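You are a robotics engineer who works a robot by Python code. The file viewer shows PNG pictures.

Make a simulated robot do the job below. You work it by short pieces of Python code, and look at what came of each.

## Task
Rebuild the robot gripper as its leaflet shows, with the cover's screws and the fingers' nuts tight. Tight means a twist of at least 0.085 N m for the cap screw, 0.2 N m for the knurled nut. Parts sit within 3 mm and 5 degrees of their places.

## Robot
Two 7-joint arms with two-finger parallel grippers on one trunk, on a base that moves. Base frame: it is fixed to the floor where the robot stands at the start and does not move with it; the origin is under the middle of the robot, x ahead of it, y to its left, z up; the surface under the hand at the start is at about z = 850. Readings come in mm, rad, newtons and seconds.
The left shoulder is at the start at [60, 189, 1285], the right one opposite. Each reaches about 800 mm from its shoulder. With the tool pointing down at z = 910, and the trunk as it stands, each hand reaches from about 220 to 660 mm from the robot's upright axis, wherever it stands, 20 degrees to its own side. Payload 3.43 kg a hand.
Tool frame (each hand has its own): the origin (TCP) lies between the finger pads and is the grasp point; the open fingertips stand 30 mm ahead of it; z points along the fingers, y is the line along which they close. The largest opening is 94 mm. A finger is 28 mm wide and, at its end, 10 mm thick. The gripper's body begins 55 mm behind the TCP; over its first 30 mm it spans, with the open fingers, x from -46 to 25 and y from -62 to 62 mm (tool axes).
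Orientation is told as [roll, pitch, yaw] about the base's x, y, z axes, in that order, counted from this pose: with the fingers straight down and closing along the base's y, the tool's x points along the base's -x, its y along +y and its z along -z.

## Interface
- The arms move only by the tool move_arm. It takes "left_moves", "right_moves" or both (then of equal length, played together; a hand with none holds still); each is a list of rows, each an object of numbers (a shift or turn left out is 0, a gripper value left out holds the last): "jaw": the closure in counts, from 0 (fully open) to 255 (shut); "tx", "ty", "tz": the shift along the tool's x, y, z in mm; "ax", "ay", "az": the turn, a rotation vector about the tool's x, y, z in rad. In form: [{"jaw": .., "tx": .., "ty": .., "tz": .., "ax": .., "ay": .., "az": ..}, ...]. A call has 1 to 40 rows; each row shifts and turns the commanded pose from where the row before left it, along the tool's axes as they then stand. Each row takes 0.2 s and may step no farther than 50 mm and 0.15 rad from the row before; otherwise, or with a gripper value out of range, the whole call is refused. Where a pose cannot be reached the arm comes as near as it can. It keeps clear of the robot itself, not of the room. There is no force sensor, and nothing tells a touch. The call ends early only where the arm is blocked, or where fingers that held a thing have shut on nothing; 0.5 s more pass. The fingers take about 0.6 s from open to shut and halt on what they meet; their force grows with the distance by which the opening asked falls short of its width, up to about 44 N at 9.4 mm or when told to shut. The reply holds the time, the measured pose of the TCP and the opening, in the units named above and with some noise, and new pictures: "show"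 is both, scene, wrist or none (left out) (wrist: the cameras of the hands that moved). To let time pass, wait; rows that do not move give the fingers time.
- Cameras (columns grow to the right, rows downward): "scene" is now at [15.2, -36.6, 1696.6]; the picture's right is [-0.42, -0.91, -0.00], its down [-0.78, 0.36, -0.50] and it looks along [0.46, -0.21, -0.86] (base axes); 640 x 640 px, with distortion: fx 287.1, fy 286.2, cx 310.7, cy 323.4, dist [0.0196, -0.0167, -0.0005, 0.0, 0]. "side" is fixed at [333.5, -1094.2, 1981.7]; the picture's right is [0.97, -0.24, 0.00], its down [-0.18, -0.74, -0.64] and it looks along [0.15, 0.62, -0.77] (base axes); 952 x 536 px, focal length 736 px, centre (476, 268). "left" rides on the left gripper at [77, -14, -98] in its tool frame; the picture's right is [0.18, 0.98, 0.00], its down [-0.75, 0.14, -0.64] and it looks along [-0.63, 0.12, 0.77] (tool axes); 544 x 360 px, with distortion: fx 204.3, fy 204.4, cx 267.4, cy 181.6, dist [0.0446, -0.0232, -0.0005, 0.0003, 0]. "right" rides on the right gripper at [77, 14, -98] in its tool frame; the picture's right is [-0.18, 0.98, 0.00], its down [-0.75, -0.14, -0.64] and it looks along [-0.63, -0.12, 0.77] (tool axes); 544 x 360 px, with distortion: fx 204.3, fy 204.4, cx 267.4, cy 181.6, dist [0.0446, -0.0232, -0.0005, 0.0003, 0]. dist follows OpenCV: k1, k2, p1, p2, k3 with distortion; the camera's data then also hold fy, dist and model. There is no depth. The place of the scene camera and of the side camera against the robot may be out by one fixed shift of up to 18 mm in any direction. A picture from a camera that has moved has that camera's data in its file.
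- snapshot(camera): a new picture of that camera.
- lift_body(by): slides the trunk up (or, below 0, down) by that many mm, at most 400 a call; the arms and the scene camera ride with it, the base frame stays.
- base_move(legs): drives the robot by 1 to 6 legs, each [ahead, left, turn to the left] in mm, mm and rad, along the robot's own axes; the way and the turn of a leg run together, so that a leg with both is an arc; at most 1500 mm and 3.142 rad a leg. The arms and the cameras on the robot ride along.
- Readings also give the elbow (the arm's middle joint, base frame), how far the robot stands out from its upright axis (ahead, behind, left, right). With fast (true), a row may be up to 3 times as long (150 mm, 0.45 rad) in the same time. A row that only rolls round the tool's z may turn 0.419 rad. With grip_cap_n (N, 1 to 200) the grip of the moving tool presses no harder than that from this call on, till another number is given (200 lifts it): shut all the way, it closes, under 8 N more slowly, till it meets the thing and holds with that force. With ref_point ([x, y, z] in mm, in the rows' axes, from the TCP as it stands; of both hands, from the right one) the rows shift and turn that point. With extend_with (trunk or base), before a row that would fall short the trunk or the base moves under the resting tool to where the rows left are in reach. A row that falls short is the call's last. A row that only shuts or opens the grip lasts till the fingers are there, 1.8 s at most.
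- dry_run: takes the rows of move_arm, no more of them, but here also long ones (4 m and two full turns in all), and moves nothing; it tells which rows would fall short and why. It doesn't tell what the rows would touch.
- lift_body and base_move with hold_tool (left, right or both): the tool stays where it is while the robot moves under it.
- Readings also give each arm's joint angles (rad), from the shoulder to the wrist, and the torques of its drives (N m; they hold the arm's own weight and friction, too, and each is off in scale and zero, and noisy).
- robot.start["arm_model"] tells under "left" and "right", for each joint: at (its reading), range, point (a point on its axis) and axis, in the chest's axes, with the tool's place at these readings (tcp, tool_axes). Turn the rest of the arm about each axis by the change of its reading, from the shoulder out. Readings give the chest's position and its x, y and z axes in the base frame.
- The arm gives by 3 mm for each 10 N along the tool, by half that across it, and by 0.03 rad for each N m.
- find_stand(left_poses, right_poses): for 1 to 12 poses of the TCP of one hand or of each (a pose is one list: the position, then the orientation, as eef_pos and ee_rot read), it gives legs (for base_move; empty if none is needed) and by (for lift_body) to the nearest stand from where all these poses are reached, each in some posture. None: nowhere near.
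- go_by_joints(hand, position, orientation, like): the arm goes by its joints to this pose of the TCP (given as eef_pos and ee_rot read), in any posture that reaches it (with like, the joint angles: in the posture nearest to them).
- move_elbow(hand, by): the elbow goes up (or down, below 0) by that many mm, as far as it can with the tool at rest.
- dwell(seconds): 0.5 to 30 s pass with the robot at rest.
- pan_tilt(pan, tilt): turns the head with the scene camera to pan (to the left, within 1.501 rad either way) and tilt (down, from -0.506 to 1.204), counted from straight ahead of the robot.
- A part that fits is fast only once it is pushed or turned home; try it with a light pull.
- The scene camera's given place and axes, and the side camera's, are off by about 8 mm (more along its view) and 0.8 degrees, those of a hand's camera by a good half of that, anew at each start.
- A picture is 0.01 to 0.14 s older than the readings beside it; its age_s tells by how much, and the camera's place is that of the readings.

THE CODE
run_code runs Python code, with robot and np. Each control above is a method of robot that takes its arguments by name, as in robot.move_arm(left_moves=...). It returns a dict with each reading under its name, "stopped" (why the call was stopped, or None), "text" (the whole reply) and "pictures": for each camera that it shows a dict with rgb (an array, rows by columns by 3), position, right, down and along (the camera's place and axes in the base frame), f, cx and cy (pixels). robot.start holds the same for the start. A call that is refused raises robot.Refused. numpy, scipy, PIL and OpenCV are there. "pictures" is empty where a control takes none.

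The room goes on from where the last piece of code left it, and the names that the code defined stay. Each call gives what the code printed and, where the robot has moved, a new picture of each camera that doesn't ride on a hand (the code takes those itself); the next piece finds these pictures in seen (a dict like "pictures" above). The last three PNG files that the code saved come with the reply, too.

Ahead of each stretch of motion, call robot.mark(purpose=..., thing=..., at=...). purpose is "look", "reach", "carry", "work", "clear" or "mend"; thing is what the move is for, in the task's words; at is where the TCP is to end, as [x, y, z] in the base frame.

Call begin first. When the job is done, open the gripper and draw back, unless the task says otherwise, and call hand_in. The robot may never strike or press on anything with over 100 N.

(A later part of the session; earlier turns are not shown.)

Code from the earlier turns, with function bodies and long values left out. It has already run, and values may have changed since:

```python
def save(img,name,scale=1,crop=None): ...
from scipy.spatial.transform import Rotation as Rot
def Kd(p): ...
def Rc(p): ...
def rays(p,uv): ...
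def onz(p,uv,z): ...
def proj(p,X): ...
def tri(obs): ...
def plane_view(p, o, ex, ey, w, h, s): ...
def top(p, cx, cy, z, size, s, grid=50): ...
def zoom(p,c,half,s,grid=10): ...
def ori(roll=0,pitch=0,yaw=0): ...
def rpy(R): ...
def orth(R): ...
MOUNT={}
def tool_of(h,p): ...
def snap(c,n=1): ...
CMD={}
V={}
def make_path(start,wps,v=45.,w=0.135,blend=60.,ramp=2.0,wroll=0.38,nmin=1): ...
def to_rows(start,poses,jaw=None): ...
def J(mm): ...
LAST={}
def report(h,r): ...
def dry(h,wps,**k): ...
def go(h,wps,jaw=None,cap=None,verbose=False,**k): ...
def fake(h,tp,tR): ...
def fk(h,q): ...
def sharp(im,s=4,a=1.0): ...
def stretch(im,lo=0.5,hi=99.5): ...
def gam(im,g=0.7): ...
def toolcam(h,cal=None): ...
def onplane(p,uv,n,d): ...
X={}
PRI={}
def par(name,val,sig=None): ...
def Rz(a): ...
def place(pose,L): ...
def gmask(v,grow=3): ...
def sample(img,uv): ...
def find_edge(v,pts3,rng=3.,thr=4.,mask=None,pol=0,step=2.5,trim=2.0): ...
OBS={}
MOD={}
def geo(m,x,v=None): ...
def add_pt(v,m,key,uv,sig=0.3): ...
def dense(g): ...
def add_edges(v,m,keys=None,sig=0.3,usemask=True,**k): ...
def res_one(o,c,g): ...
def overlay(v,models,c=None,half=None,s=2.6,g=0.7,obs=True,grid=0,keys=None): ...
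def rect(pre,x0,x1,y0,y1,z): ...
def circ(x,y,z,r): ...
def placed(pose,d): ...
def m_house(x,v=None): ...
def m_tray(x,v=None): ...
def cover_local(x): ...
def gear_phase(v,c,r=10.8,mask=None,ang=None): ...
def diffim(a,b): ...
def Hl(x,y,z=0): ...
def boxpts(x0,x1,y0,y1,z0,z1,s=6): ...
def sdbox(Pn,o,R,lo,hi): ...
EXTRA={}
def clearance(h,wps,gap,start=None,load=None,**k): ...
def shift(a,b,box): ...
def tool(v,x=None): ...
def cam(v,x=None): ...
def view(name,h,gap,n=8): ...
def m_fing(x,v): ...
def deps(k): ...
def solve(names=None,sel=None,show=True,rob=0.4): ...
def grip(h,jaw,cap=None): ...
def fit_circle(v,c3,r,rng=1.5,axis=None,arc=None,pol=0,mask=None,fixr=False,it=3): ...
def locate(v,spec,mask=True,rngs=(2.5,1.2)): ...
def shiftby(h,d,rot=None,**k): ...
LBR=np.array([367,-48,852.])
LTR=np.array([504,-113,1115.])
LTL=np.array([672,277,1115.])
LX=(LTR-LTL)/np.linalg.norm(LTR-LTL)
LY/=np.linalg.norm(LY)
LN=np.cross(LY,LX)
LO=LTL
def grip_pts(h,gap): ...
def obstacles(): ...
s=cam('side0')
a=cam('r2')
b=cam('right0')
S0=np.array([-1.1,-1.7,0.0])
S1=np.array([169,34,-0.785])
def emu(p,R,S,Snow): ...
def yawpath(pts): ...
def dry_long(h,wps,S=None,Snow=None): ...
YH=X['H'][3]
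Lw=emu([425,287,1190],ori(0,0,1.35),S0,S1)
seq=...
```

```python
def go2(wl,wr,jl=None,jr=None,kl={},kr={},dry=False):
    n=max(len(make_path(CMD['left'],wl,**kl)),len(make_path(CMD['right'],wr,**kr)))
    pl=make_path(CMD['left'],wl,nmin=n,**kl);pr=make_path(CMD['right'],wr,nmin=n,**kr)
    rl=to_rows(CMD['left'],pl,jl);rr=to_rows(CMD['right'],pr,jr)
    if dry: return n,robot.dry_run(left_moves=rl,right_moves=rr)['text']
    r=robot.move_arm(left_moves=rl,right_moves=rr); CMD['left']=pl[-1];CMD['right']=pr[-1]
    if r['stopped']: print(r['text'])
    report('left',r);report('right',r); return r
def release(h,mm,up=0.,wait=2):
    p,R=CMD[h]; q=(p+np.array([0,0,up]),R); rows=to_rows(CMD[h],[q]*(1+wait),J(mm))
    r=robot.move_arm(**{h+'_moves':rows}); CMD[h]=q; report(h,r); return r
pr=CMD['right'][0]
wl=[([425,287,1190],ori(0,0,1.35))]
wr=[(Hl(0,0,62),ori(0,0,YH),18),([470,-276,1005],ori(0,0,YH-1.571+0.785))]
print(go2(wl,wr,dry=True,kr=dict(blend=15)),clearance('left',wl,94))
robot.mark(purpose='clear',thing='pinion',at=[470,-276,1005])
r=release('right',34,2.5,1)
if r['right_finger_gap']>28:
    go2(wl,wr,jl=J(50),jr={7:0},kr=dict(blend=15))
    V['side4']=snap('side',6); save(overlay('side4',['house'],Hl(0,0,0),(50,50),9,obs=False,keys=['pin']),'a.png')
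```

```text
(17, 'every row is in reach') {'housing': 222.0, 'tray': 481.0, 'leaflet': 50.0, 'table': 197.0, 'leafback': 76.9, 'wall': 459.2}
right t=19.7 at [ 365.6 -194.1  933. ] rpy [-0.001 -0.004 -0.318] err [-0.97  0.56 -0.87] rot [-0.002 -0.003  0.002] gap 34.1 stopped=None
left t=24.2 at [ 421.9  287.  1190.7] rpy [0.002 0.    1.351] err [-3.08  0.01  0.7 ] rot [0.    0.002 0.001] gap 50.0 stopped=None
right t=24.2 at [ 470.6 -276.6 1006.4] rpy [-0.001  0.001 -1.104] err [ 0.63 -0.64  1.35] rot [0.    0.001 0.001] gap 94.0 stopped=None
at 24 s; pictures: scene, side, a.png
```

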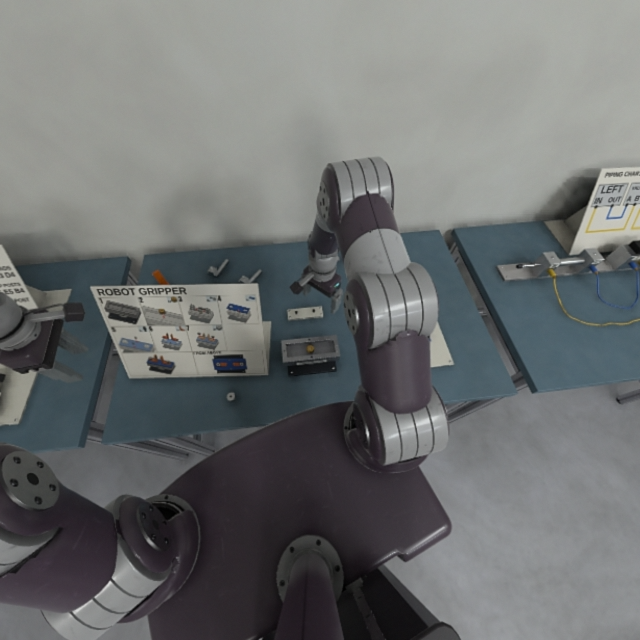

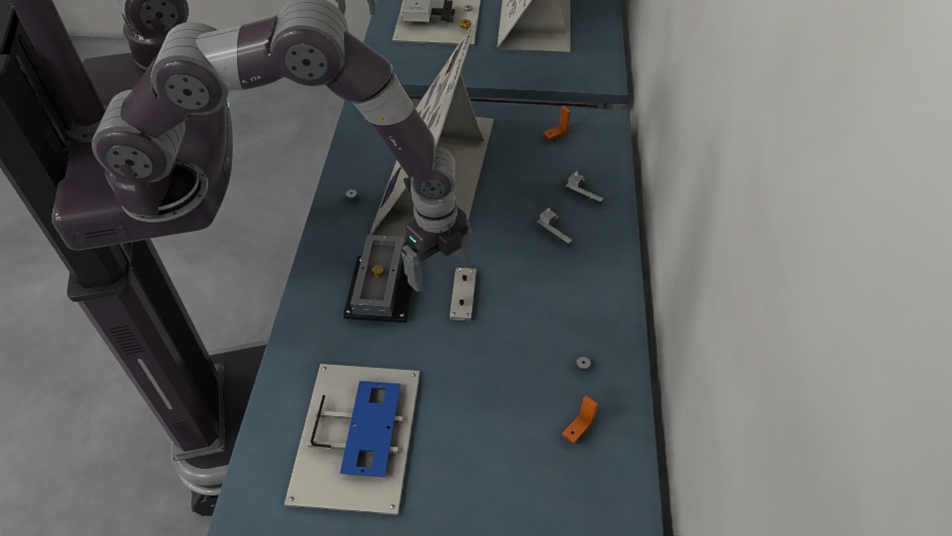

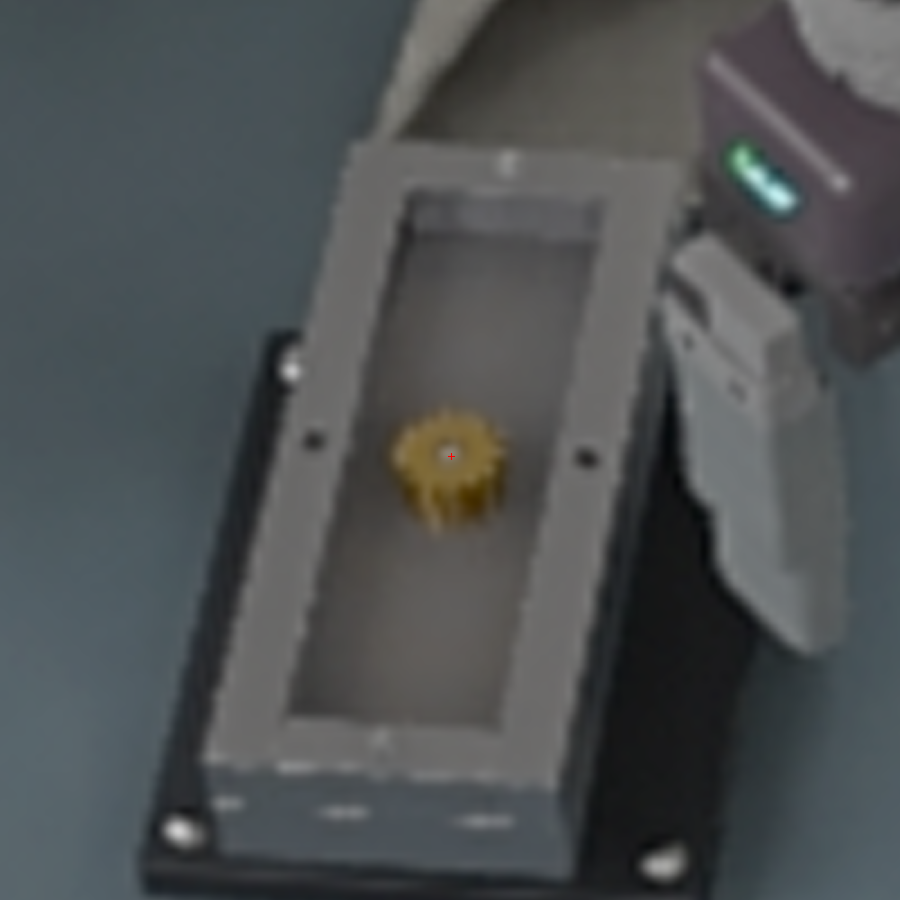

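```python
view('r11','right',94); view('l2','left',50); V['scene4']=snap('scene',8)
th=-0.785-0.004; d=np.array([170,35.7,0]); leg=(Rz(-th/2-0.004)@d)[:2]*(th/2)/np.sin(th/2); print(leg)
robot.mark(purpose='reach',thing='first rack',at=[735,-99,895])
Sb=np.array(LAST['r']['robot x, y, heading'])
r=robot.base_move(legs=[[float(leg[0]),float(leg[1]),th]]); print(r['text'])
Sa=np.array(r['robot x, y, heading'])
for h in ['left','right']:
    CMD[h]=emu(*CMD[h],Sb,Sa); report(h,r)
view('l3','left',50); view('r12','right',94)
save(gam(V['l3']['rgb']),'a.png',2.4);save(overlay('r12',['cover','house'],obs=False),'b.png')
```

```text
[147.407 100.305]
t: 26.9
left_eef_pos: [672.2, -67.6, 1191.8]
left_ee_rot: [0.0, 0.001, 0.558]
left_finger_gap: 50.0
left_joint angles: [0.265, 0.384, 0.054, 1.925, 0.002, 0.78, 1.086]
left_joint torques: [-0.09, -10.75, -7.48, -4.13, -0.01, -0.01, -0.04]
left_elbow: [486.3, 41.4, 1567.7]
right_eef_pos: [304.0, -494.9, 1004.5]
right_ee_rot: [0.0, 0.001, -1.901]
right_finger_gap: 94.0
right_joint angles: [0.213, 0.782, 0.33, 1.588, 0.003, 0.44, 0.888]
right_joint torques: [-1.92, -10.92, -6.45, -1.61, 0.16, 0.0, 0.15]
right_elbow: [225.0, -368.2, 1438.0]
trunk travel left (down, up): [-861.0, 129.0]
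robot x, y, heading: [175.6, 36.8, -0.798]
stands out: [530.0, 245.0, 334.0, 325.0]
chest position: [175.5, 32.5, 1289.3]
chest axes: [[0.6995, -0.7146, -0.0011], [0.7146, 0.6995, 0.0002], [0.0006, -0.0009, 1.0]]
head pan, tilt: [-0.436, 1.04]
left t=26.9 at [ 673.9  -67.4 1190.9] rpy [0.003 0.003 0.555] err [-5.48  1.35  0.95] rot [0.001 0.004 0.007] gap 50.0 stopped=None
right t=26.9 at [ 304.8 -495.2 1006.2] rpy [-0.001 -0.001 -1.899] err [-1.16 -2.68  1.25] rot [-0.     0.001  0.008] gap 94.0 stopped=None
at 27 s; pictures: scene, side, a.png, b.png
```

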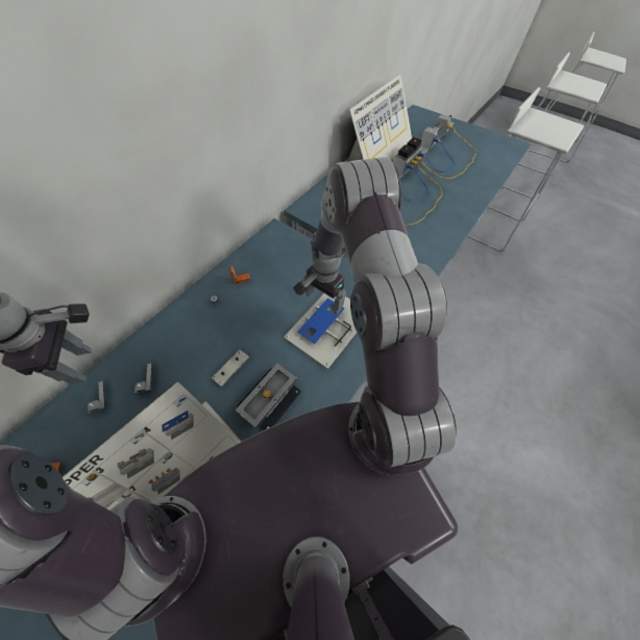

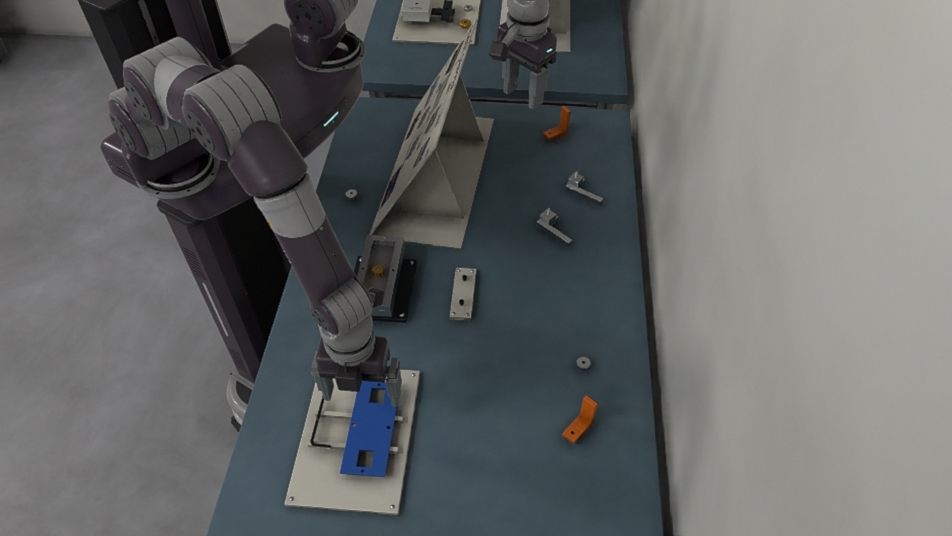

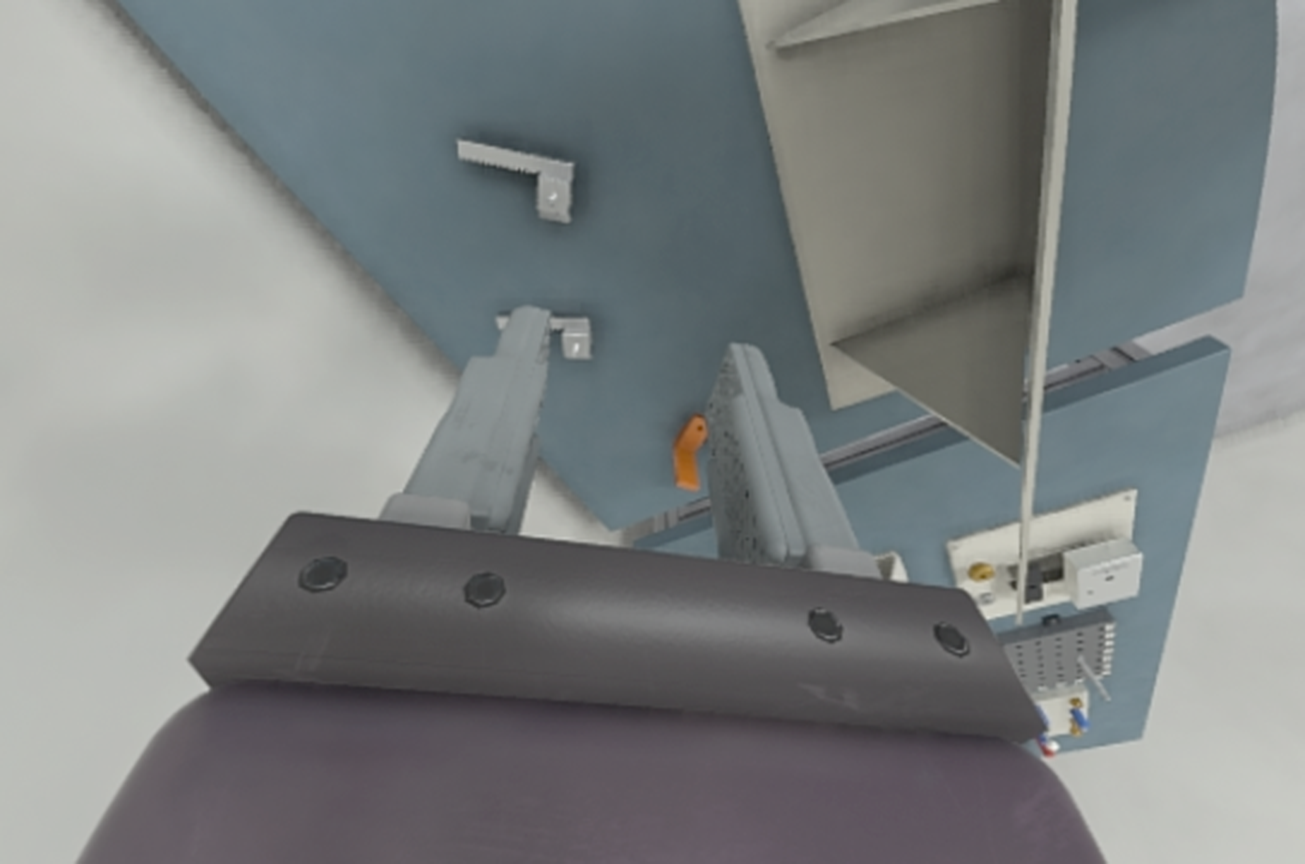

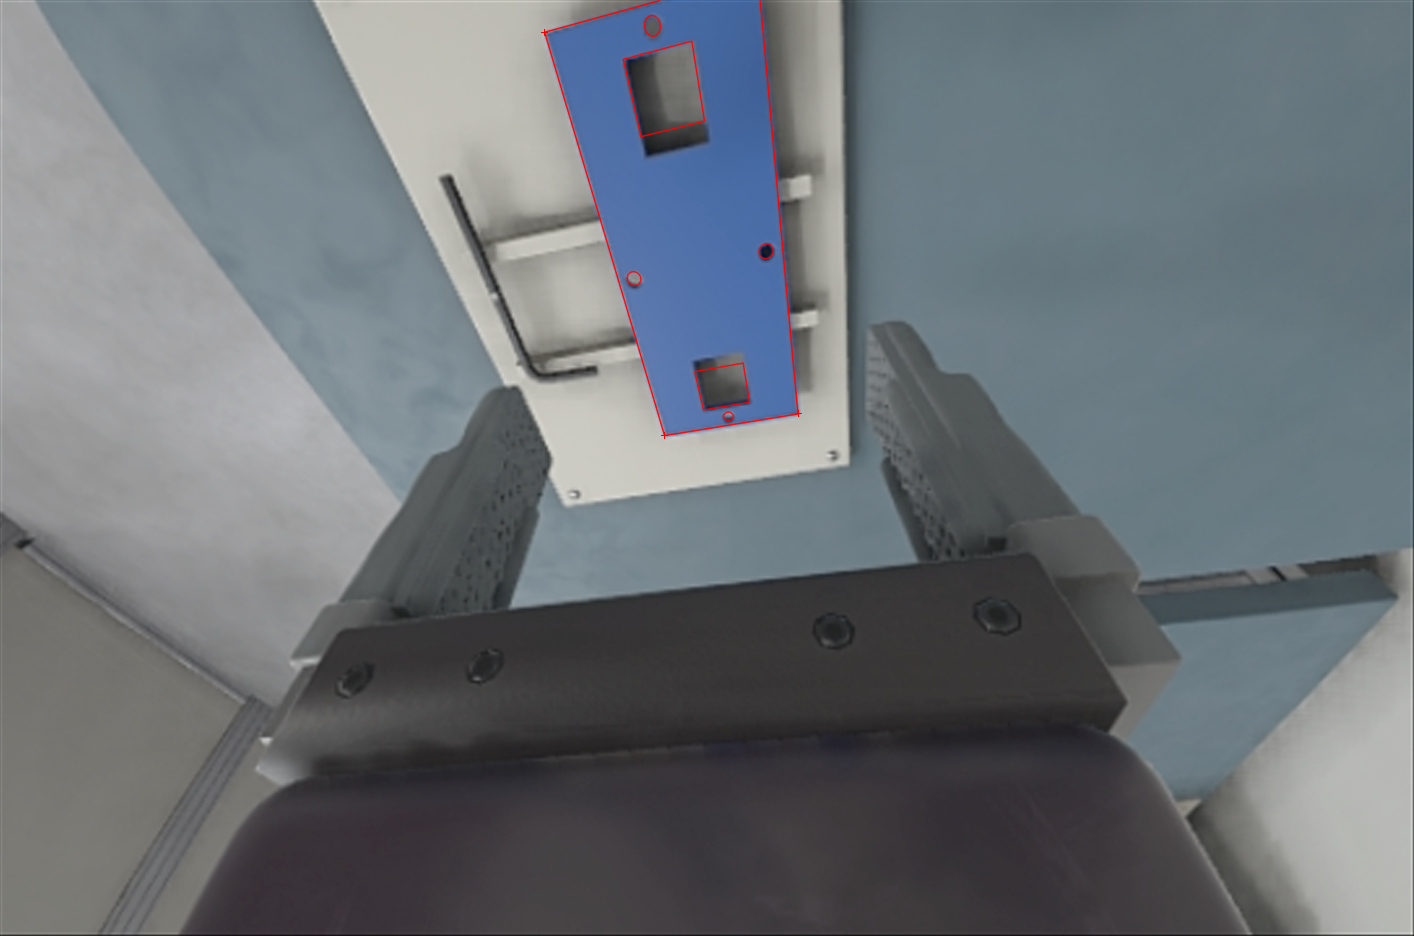

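```python
def rebase(pairs):
    dth=np.mean([Rot.from_matrix(V[b]['tR']@V[a]['tR'].T).as_rotvec()[2] for a,b in pairs]); Q=Rz(dth)
    t=np.mean([V[b]['tp']-Q@V[a]['tp'] for a,b in pairs]+[V[b]['eef']-Q@V[a]['eef'] for a,b in pairs],0); t[2]=0
    for a,b in pairs:
        h=V[a]['cam']; c=V[a]['cmd']; CMD[h]=(Q@c[0]+t,Q@c[1]); V[b]['cmd']=CMD[h]; print(h,V[b]['tp']-CMD[h][0])
rebase([('l2','l3'),('r11','r12')])
wps=[([735.5,-99,936],ori(0,0,2.135))]
print(clearance('left',wps,50),dry('left',wps))
go('left',wps,verbose=True,ramp=2.5)
v=view('l4','left',50)
save(gam(V[v]['rgb']),'a.png',2.4); save(top(cam(v),735,-130,861,130,8,10),'b.png')
```

```text
left [-1.435  1.689  0.948]
right [0.166 0.039 1.25 ]
{'housing': 260.4, 'tray': 409.6, 'leaflet': 107.0, 'table': 56.0, 'leafback': 97.3, 'wall': 78.3} every row is in reach
left t=30.7 at [732.6 -96.7 936. ] rpy [-0.002 -0.003  2.138] err [-2.89  2.27  0.01] rot [0.003 0.    0.003] gap 50.0 stopped=None
  q [0.271, 1.068, 0.208, 1.466, 0.0, 0.4, 2.663] tau [0.26, -16.03, -8.29, -2.97, 0.0, -0.03, 0.0]
at 31 s; pictures: scene, side, a.png, b.png
```

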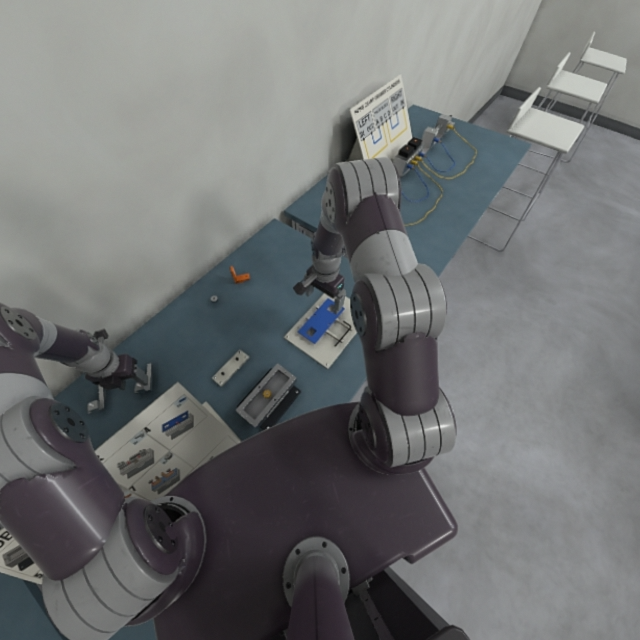

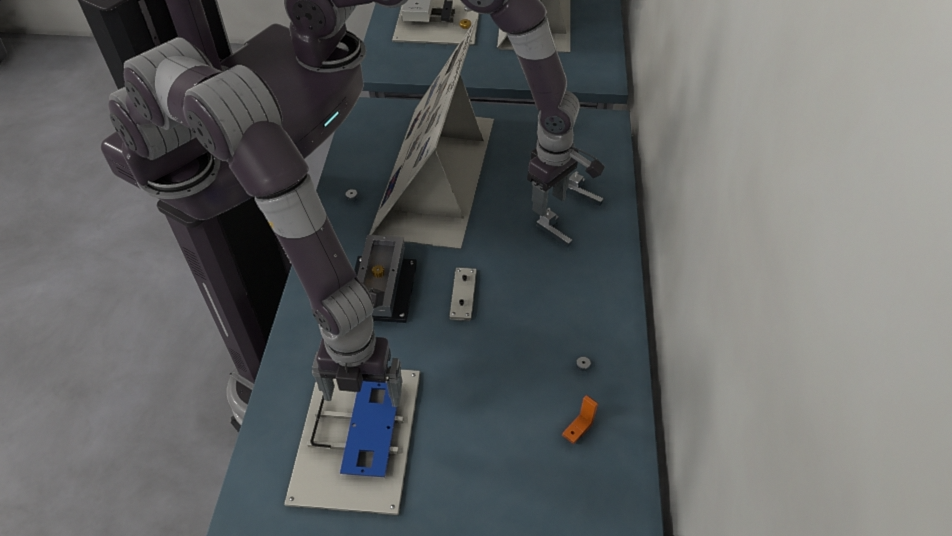

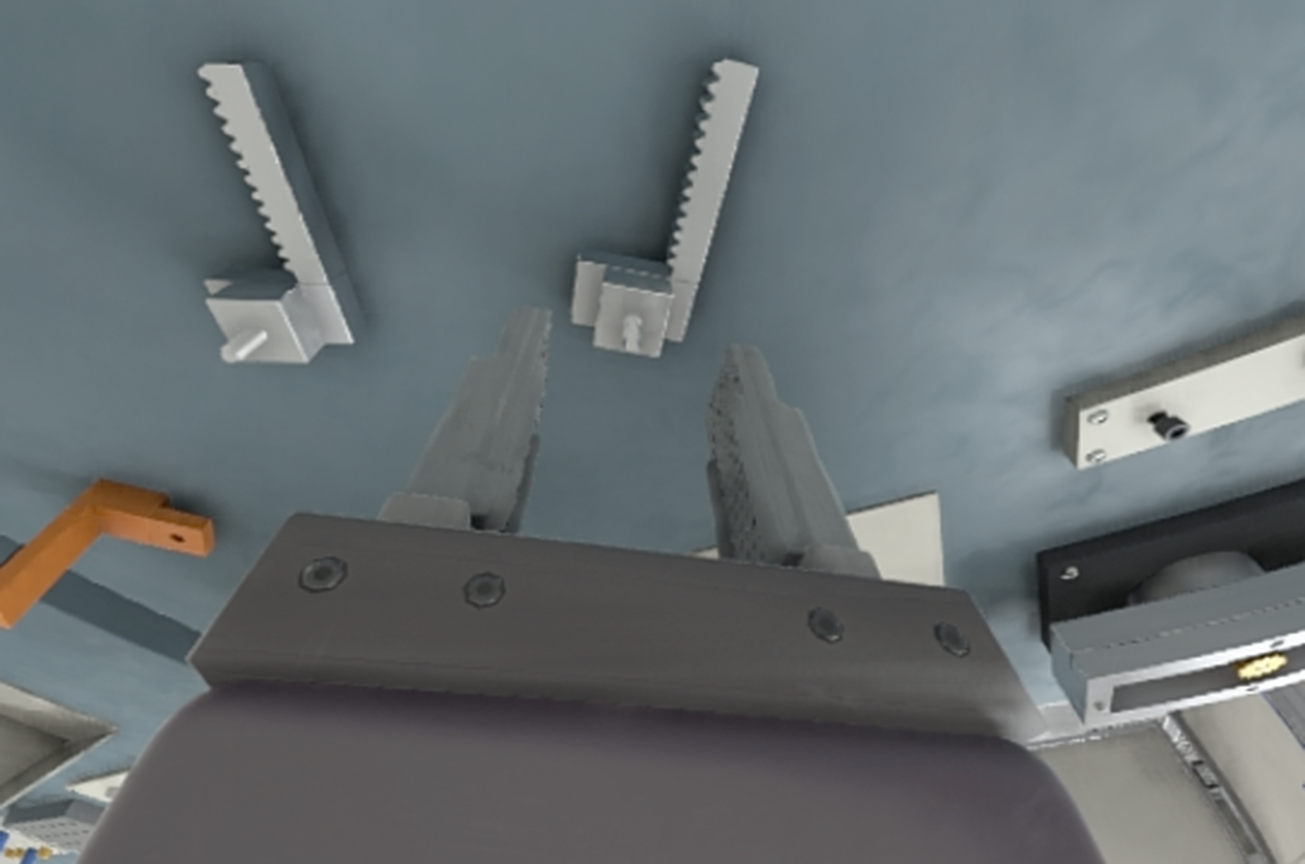

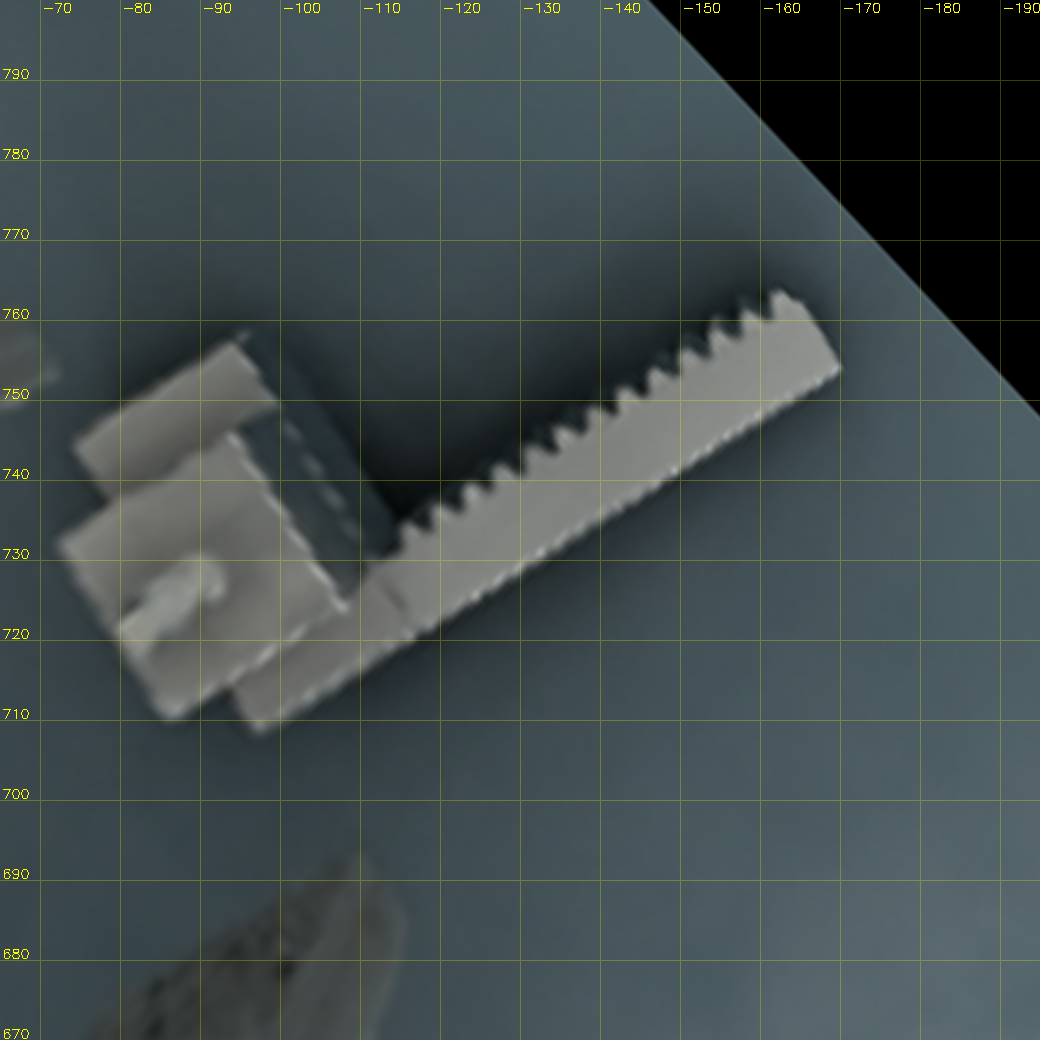

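```python
par('Kd',[21,11,75,12,11.5,11,28,42,12.4],[1,1,2,0.6,1,1,2,3,1])
def rack_local(x):
    W,l,E,h,bw,bl,bh,sh,root=x['Kd']
    d={**rect('b',-bw,bw,-bl,bl,bh),'back':[[-W,-E,h],[-W,l,h]],'end':[[-root,-E,h],[-W,-E,h]],'far':[[W,l,h],[W,-l,h]],'heelN':[[-W,l,h],[-bw-2,l,h]],'heelF':[[bw+1,l,h],[W,l,h]],
       'lowback':[[-W,-E,0],[-W,l,0]],'lowfar':[[W,l,0],[W,-l,0]],'toe':[[W,-l,h],[bw,-l,h]],'stud':[0,0,sh],'cEnd':[-W,-E,h],'cHeel':[-W,l,h],'cFar':[W,l,h],'cToe':[W,-l,h],'cB1':[-bw,l,bh],'cB2':[bw,-l,bh],'cB3':[-bw,-l,bh]}
    return d
par('K1',[735,-98,850,0.564],[10,10,0.3,0.2]);par('K2',[829,-5,850,0.734],[10,10,0.3,0.2])
MOD['rack1']=(lambda x,v=None:placed(x['K1'],rack_local(x)),['K1','Kd']);MOD['rack2']=(lambda x,v=None:placed(x['K2'],rack_local(x)),['K2','Kd'])
X['Cd'][3]=43; PRI['Cd'][0][3]=43
for k in [k for k in OBS if k[2]=='wrL']: del OBS[k]
s=2.4
for v,m,d in [('l4','rack1',{'cEnd':(759/s,67/s),'cHeel':(682/s,342/s),'cFar':(571/s,322/s),'cB1':(660/s,357/s),'cB2':(604/s,282/s),'cB3':(673/s,293/s)}),
              ('l4','rack2',{'cEnd':(243/s,64/s),'cHeel':(354/s,343/s),'cB1':(309/s,362/s),'cB2':(207/s,298/s),'stud':(229/s,354/s)}),
              ('l3','rack1',{'cEnd':(458/s,140/s),'cHeel':(574/s,164/s)}),('l3','rack2',{'cHeel':(590/s,319/s)}),
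              ('side0','rack1',{'stud':(548.7,208.3),'cEnd':(568,243.3),'cHeel':(536,221.3)}),('side0','rack2',{'stud':(576.5,171.5),'cEnd':(600.3,202),'cHeel':(565.3,186)}),
              ('r2','rack1',{'stud':(498.2,261),'cEnd':(439.5,261.5),'cHeel':(484.5,239)}),('r2','rack2',{'cEnd':(491,272),'cHeel':(533,250.5)})]:
    for k,uv in d.items(): add_pt(v,m,k,uv,1.0)
solve(show=False)
for rg in [2,1.2]:
    add_edges('l4','rack1',['b','end','far','heel'],rng=rg); add_edges('l4','rack2',['b','end','heelN'],rng=rg)
    add_edges('l3','rack1',['back','end'],rng=1.2);add_edges('side0','rack1',['back'],rng=1.2);add_edges('side0','rack2',['back'],rng=1.2)
    add_edges('l4','fing',['tipp','farp'],usemask=False,rng=1.5,sig=0.4); add_edges('left0','fing',['nearp','nearm'],usemask=False,rng=1.5,sig=0.4)
    add_edges('r12','cover',['oN','oF','oR','oL','wlN','wlF','wlL','wrL','wrN','h'],rng=rg)
    add_edges('r11','house',['o','i','h'],rng=rg); add_edges('r11','cover',['oN','oF','h'],rng=rg)
    solve(show=rg<2 and ['K1','K2','Kd','left','right','H','C','Cd','e_l3','e_l4','e_r11','e_r12','Fd'])
save(overlay('l4',['rack1','rack2','fing'],(200,95),(130,80),6),'a.png');save(overlay('l4',['house']),'b.png');save(overlay('r11',['house','cover']),'c.png')
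```

```text
C [ 306.4284 -493.2584  872.771    -0.3157] +- [0.332 0.363 0.595 0.001]
Cd [35.8946 84.9073 12.1329 43.4727 72.6701 28.9697  2.9898 79.0648  2.6469] +- [0.088 0.175 0.082 0.298 0.151 0.08  0.053 0.139 0.054]
Fd [13.8051 30.1198  0.8384] +- [0.136 0.369 0.136]
H [ 367.1702 -193.8525  913.6751   -0.3165] +- [0.277 0.232 0.572 0.001]
K1 [733.8587 -97.4776 850.0675   0.5626] +- [0.51  0.539 0.257 0.004]
K2 [825.0294  -4.9771 849.9831   0.7392] +- [0.644 0.808 0.266 0.005]
Kd [21.7539 11.9478 74.0897 12.2964 12.117  11.9768 26.6801 42.6272 12.4   ] +- [0.141 0.214 0.323 0.488 0.098 0.1   0.546 0.858 1.   ]
e_l3 [ 0.1065  0.4619 -0.0815  0.001  -0.0001  0.0002] +- [0.531 0.522 0.589 0.001 0.001 0.001]
e_l4 [ 0.4062 -0.9228 -0.1481 -0.0006 -0.     -0.0001] +- [0.515 0.475 0.516 0.001 0.001 0.001]
e_r11 [ 0.1694  0.9823 -0.3635  0.0006 -0.0005 -0.    ] +- [0.301 0.296 0.387 0.001 0.001 0.001]
e_r12 [-0.323   0.1424 -0.0318  0.0004  0.0003 -0.0002] +- [0.404 0.364 0.404 0.001 0.001 0.001]
left [ 1.419   1.2692  0.5148 -0.0034  0.0002 -0.0044] +- [0.457 0.332 0.574 0.002 0.002 0.002]
right [ 2.9875  2.532  -2.3938  0.0082  0.003   0.0029] +- [0.282 0.172 0.544 0.001 0.001 0.001]
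median |res| {'right0': 0.11, 'r2': 0.12, 'side0': 0.14, 'left0': 0.16, 'lf1': 0.08, 'r4': 0.15, 'r3': 0.12, 'side3': 0.16, 'r5': 0.17, 'r7': 0.11, 'r8': 0.13, 'r9': 0.14, 'r10': 0.15, 'l4': 0.12, 'l3': 0.21, 'r12': 0.11, 'r11': 0.1}
bad [(('right0', 'cover', 'hR'), -0.56), (('side0', 'cover', 'hL'), -0.14), (('r5', 'house', 'iR'), -0.52), (('l4', 'rack1', 'cB1'), -0.53), (('l4', 'rack1', 'cB2'), -0.59), (('l4', 'rack1', 'cB3'), 0.53), (('l4', 'rack2', 'cEnd'), -0.73), (('l4', 'rack2', 'cB2'), -0.74), (('l3', 'rack2', 'cHeel'), -0.6), (('r2', 'rack1', 'cHeel'), 0.42), (('l4', 'fing', 'tipp'), -0.58), (('r11', 'house', 'iN'), -0.52)]
at 31 s; pictures: a.png, b.png, c.png
```

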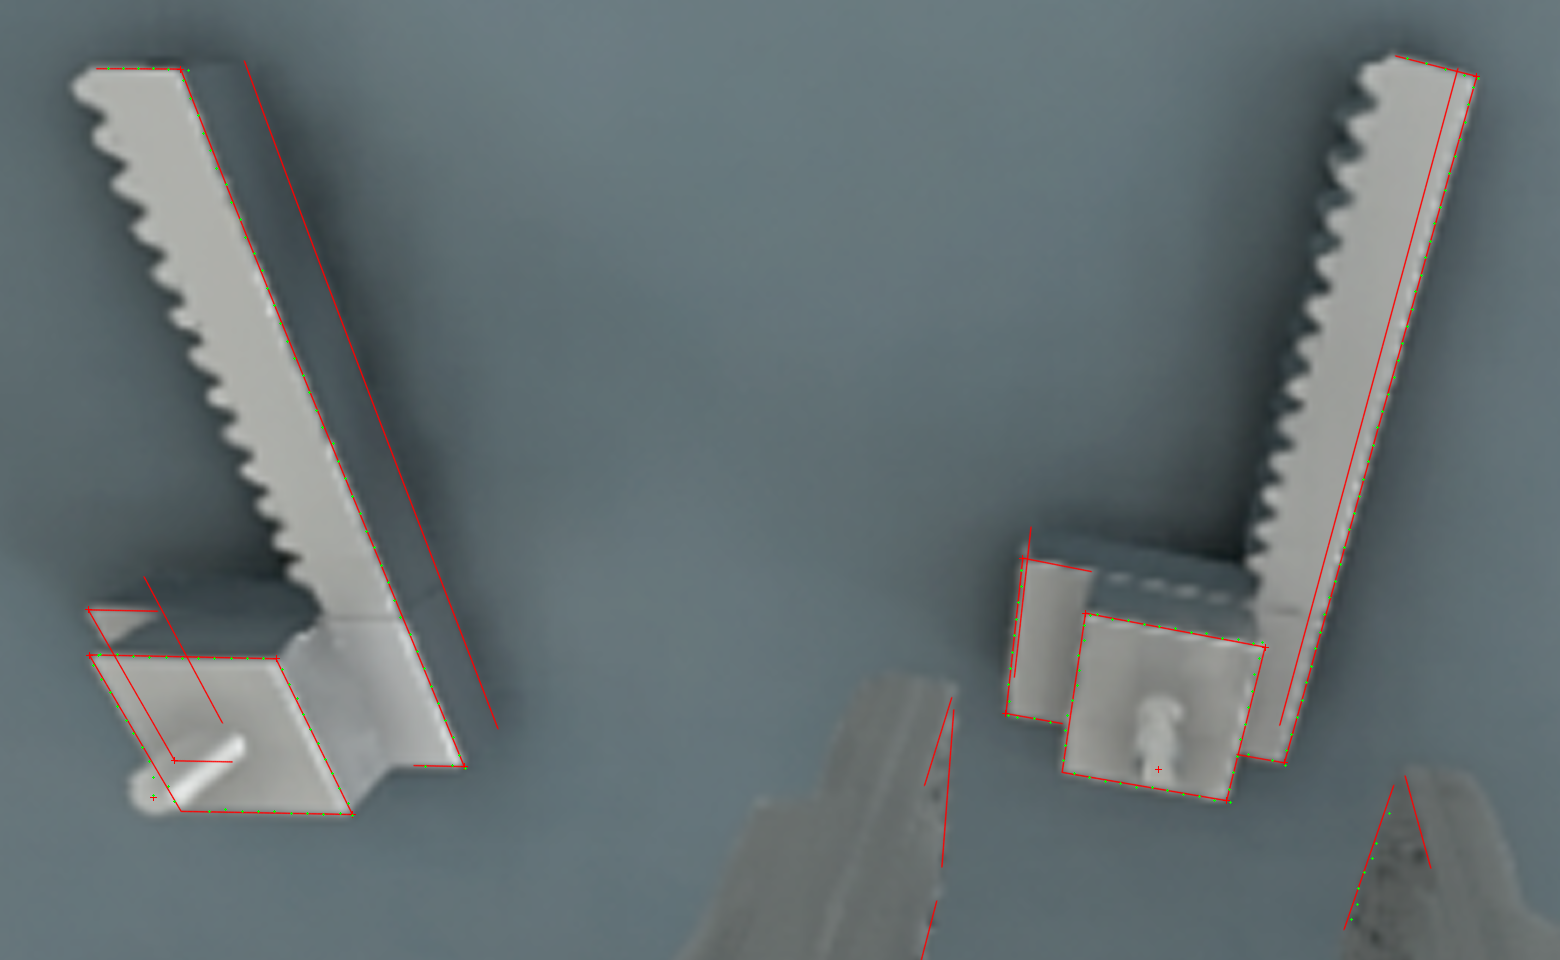

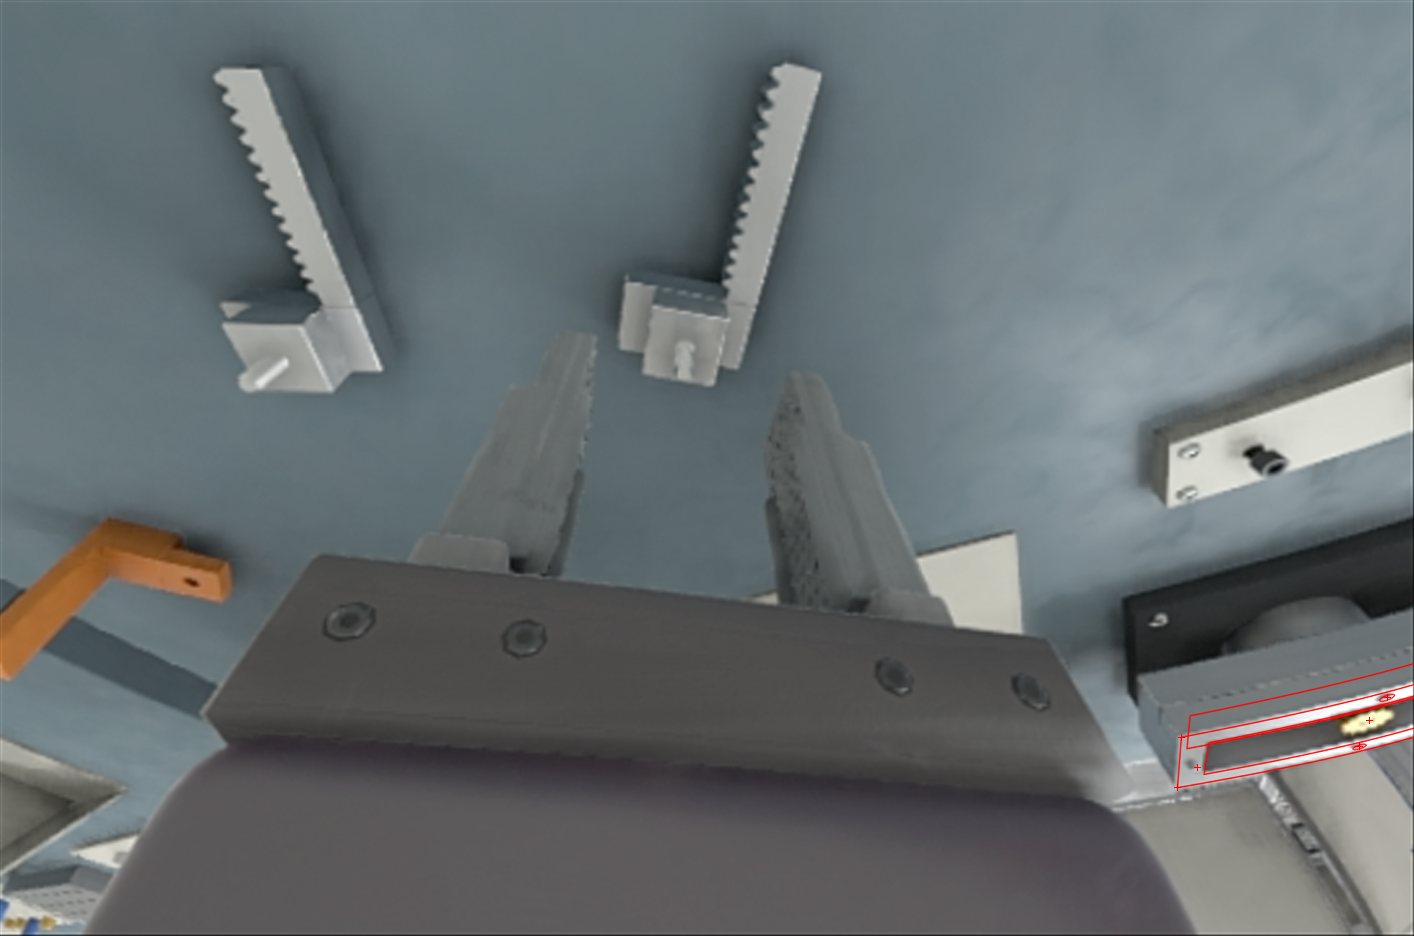

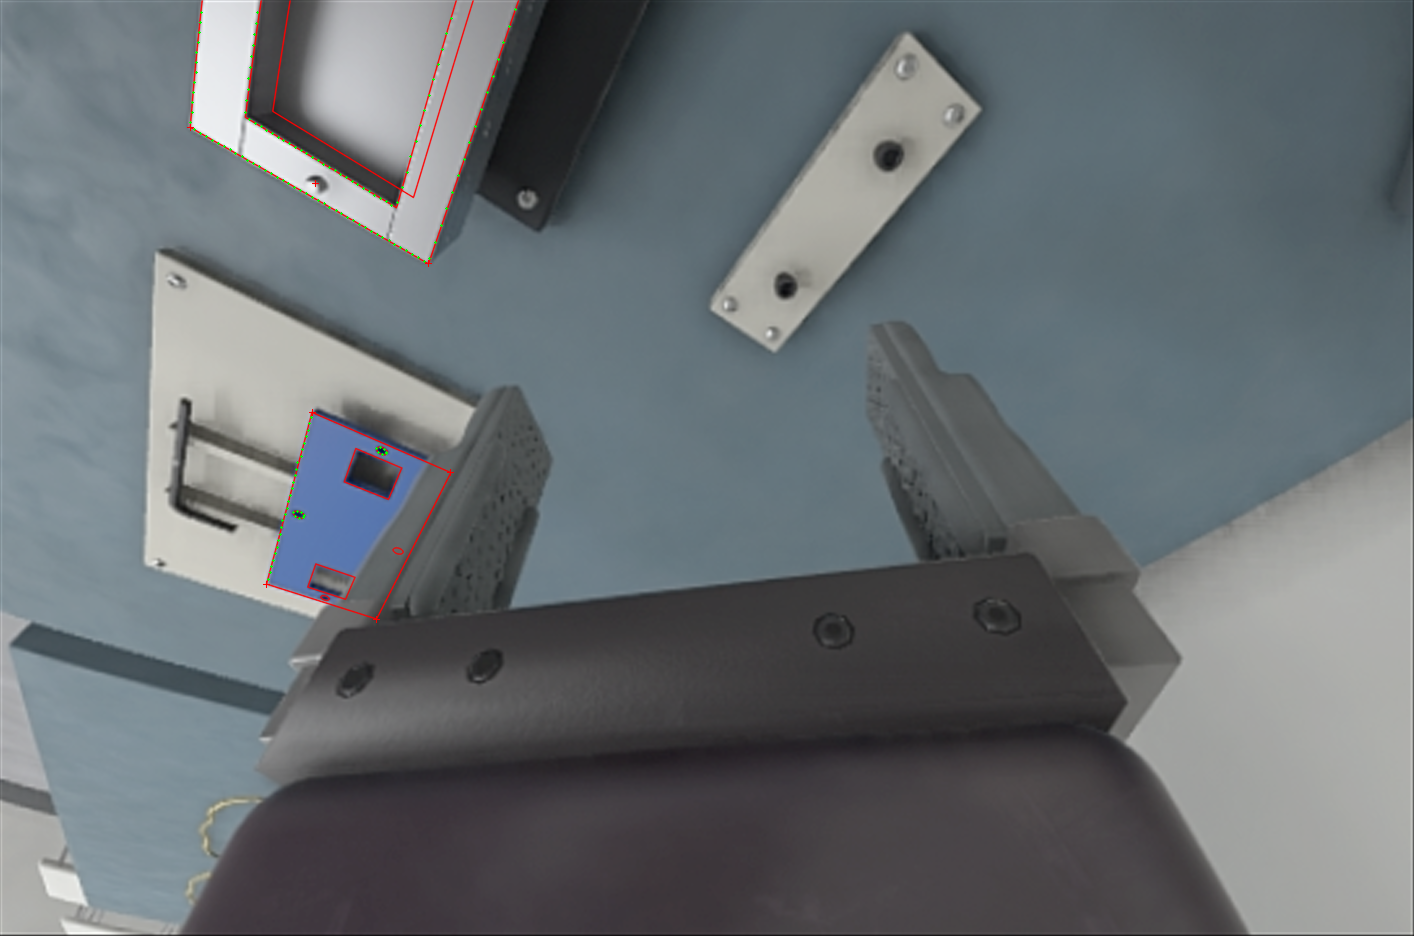

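```python
K=X['K1']; R=ori(0,0,K[3]+np.pi/2-0.002)
go('left',[([K[0]+1.7,K[1]-0.9,896],R)],v=14,jaw=J(42),verbose=True)
v=view('l5','left',42)
RS=['b','end','far','heel']
tp,tR=locate(v,{'rack1':RS,'rack2':['b','end','heelN']})
print('rack in tool',tR.T@(X['K1'][:3]-tp),rpy(tR)[2]-np.pi/2-X['K1'][3])
save(overlay(v,['rack1','rack2','fing'],(200,100),(150,100),5),'a.png')
```

```text
left t=32.1 at [733.1 -95.5 896.1] rpy [ 0.001 -0.005  2.137] err [-2.49  2.89  0.07] rot [0.004 0.003 0.006] gap 42.2 stopped=None
  q [0.274, 1.182, 0.216, 1.379, -0.002, 0.367, 2.66] tau [0.46, -16.35, -7.96, -2.39, -0.03, -0.15, 0.0]
  l5: true [734.36 -96.34 896.05] -cmd [-1.2   2.04  0.05] rot [2.784 2.801 6.633] e [ 1.29 -0.85 -0.02] eef-true [-2.76 -0.36 -0.85] res 0.15
rack in tool [ 0.867  0.993 45.979] 0.004631643306340916
at 32 s; pictures: scene, side, a.png
```

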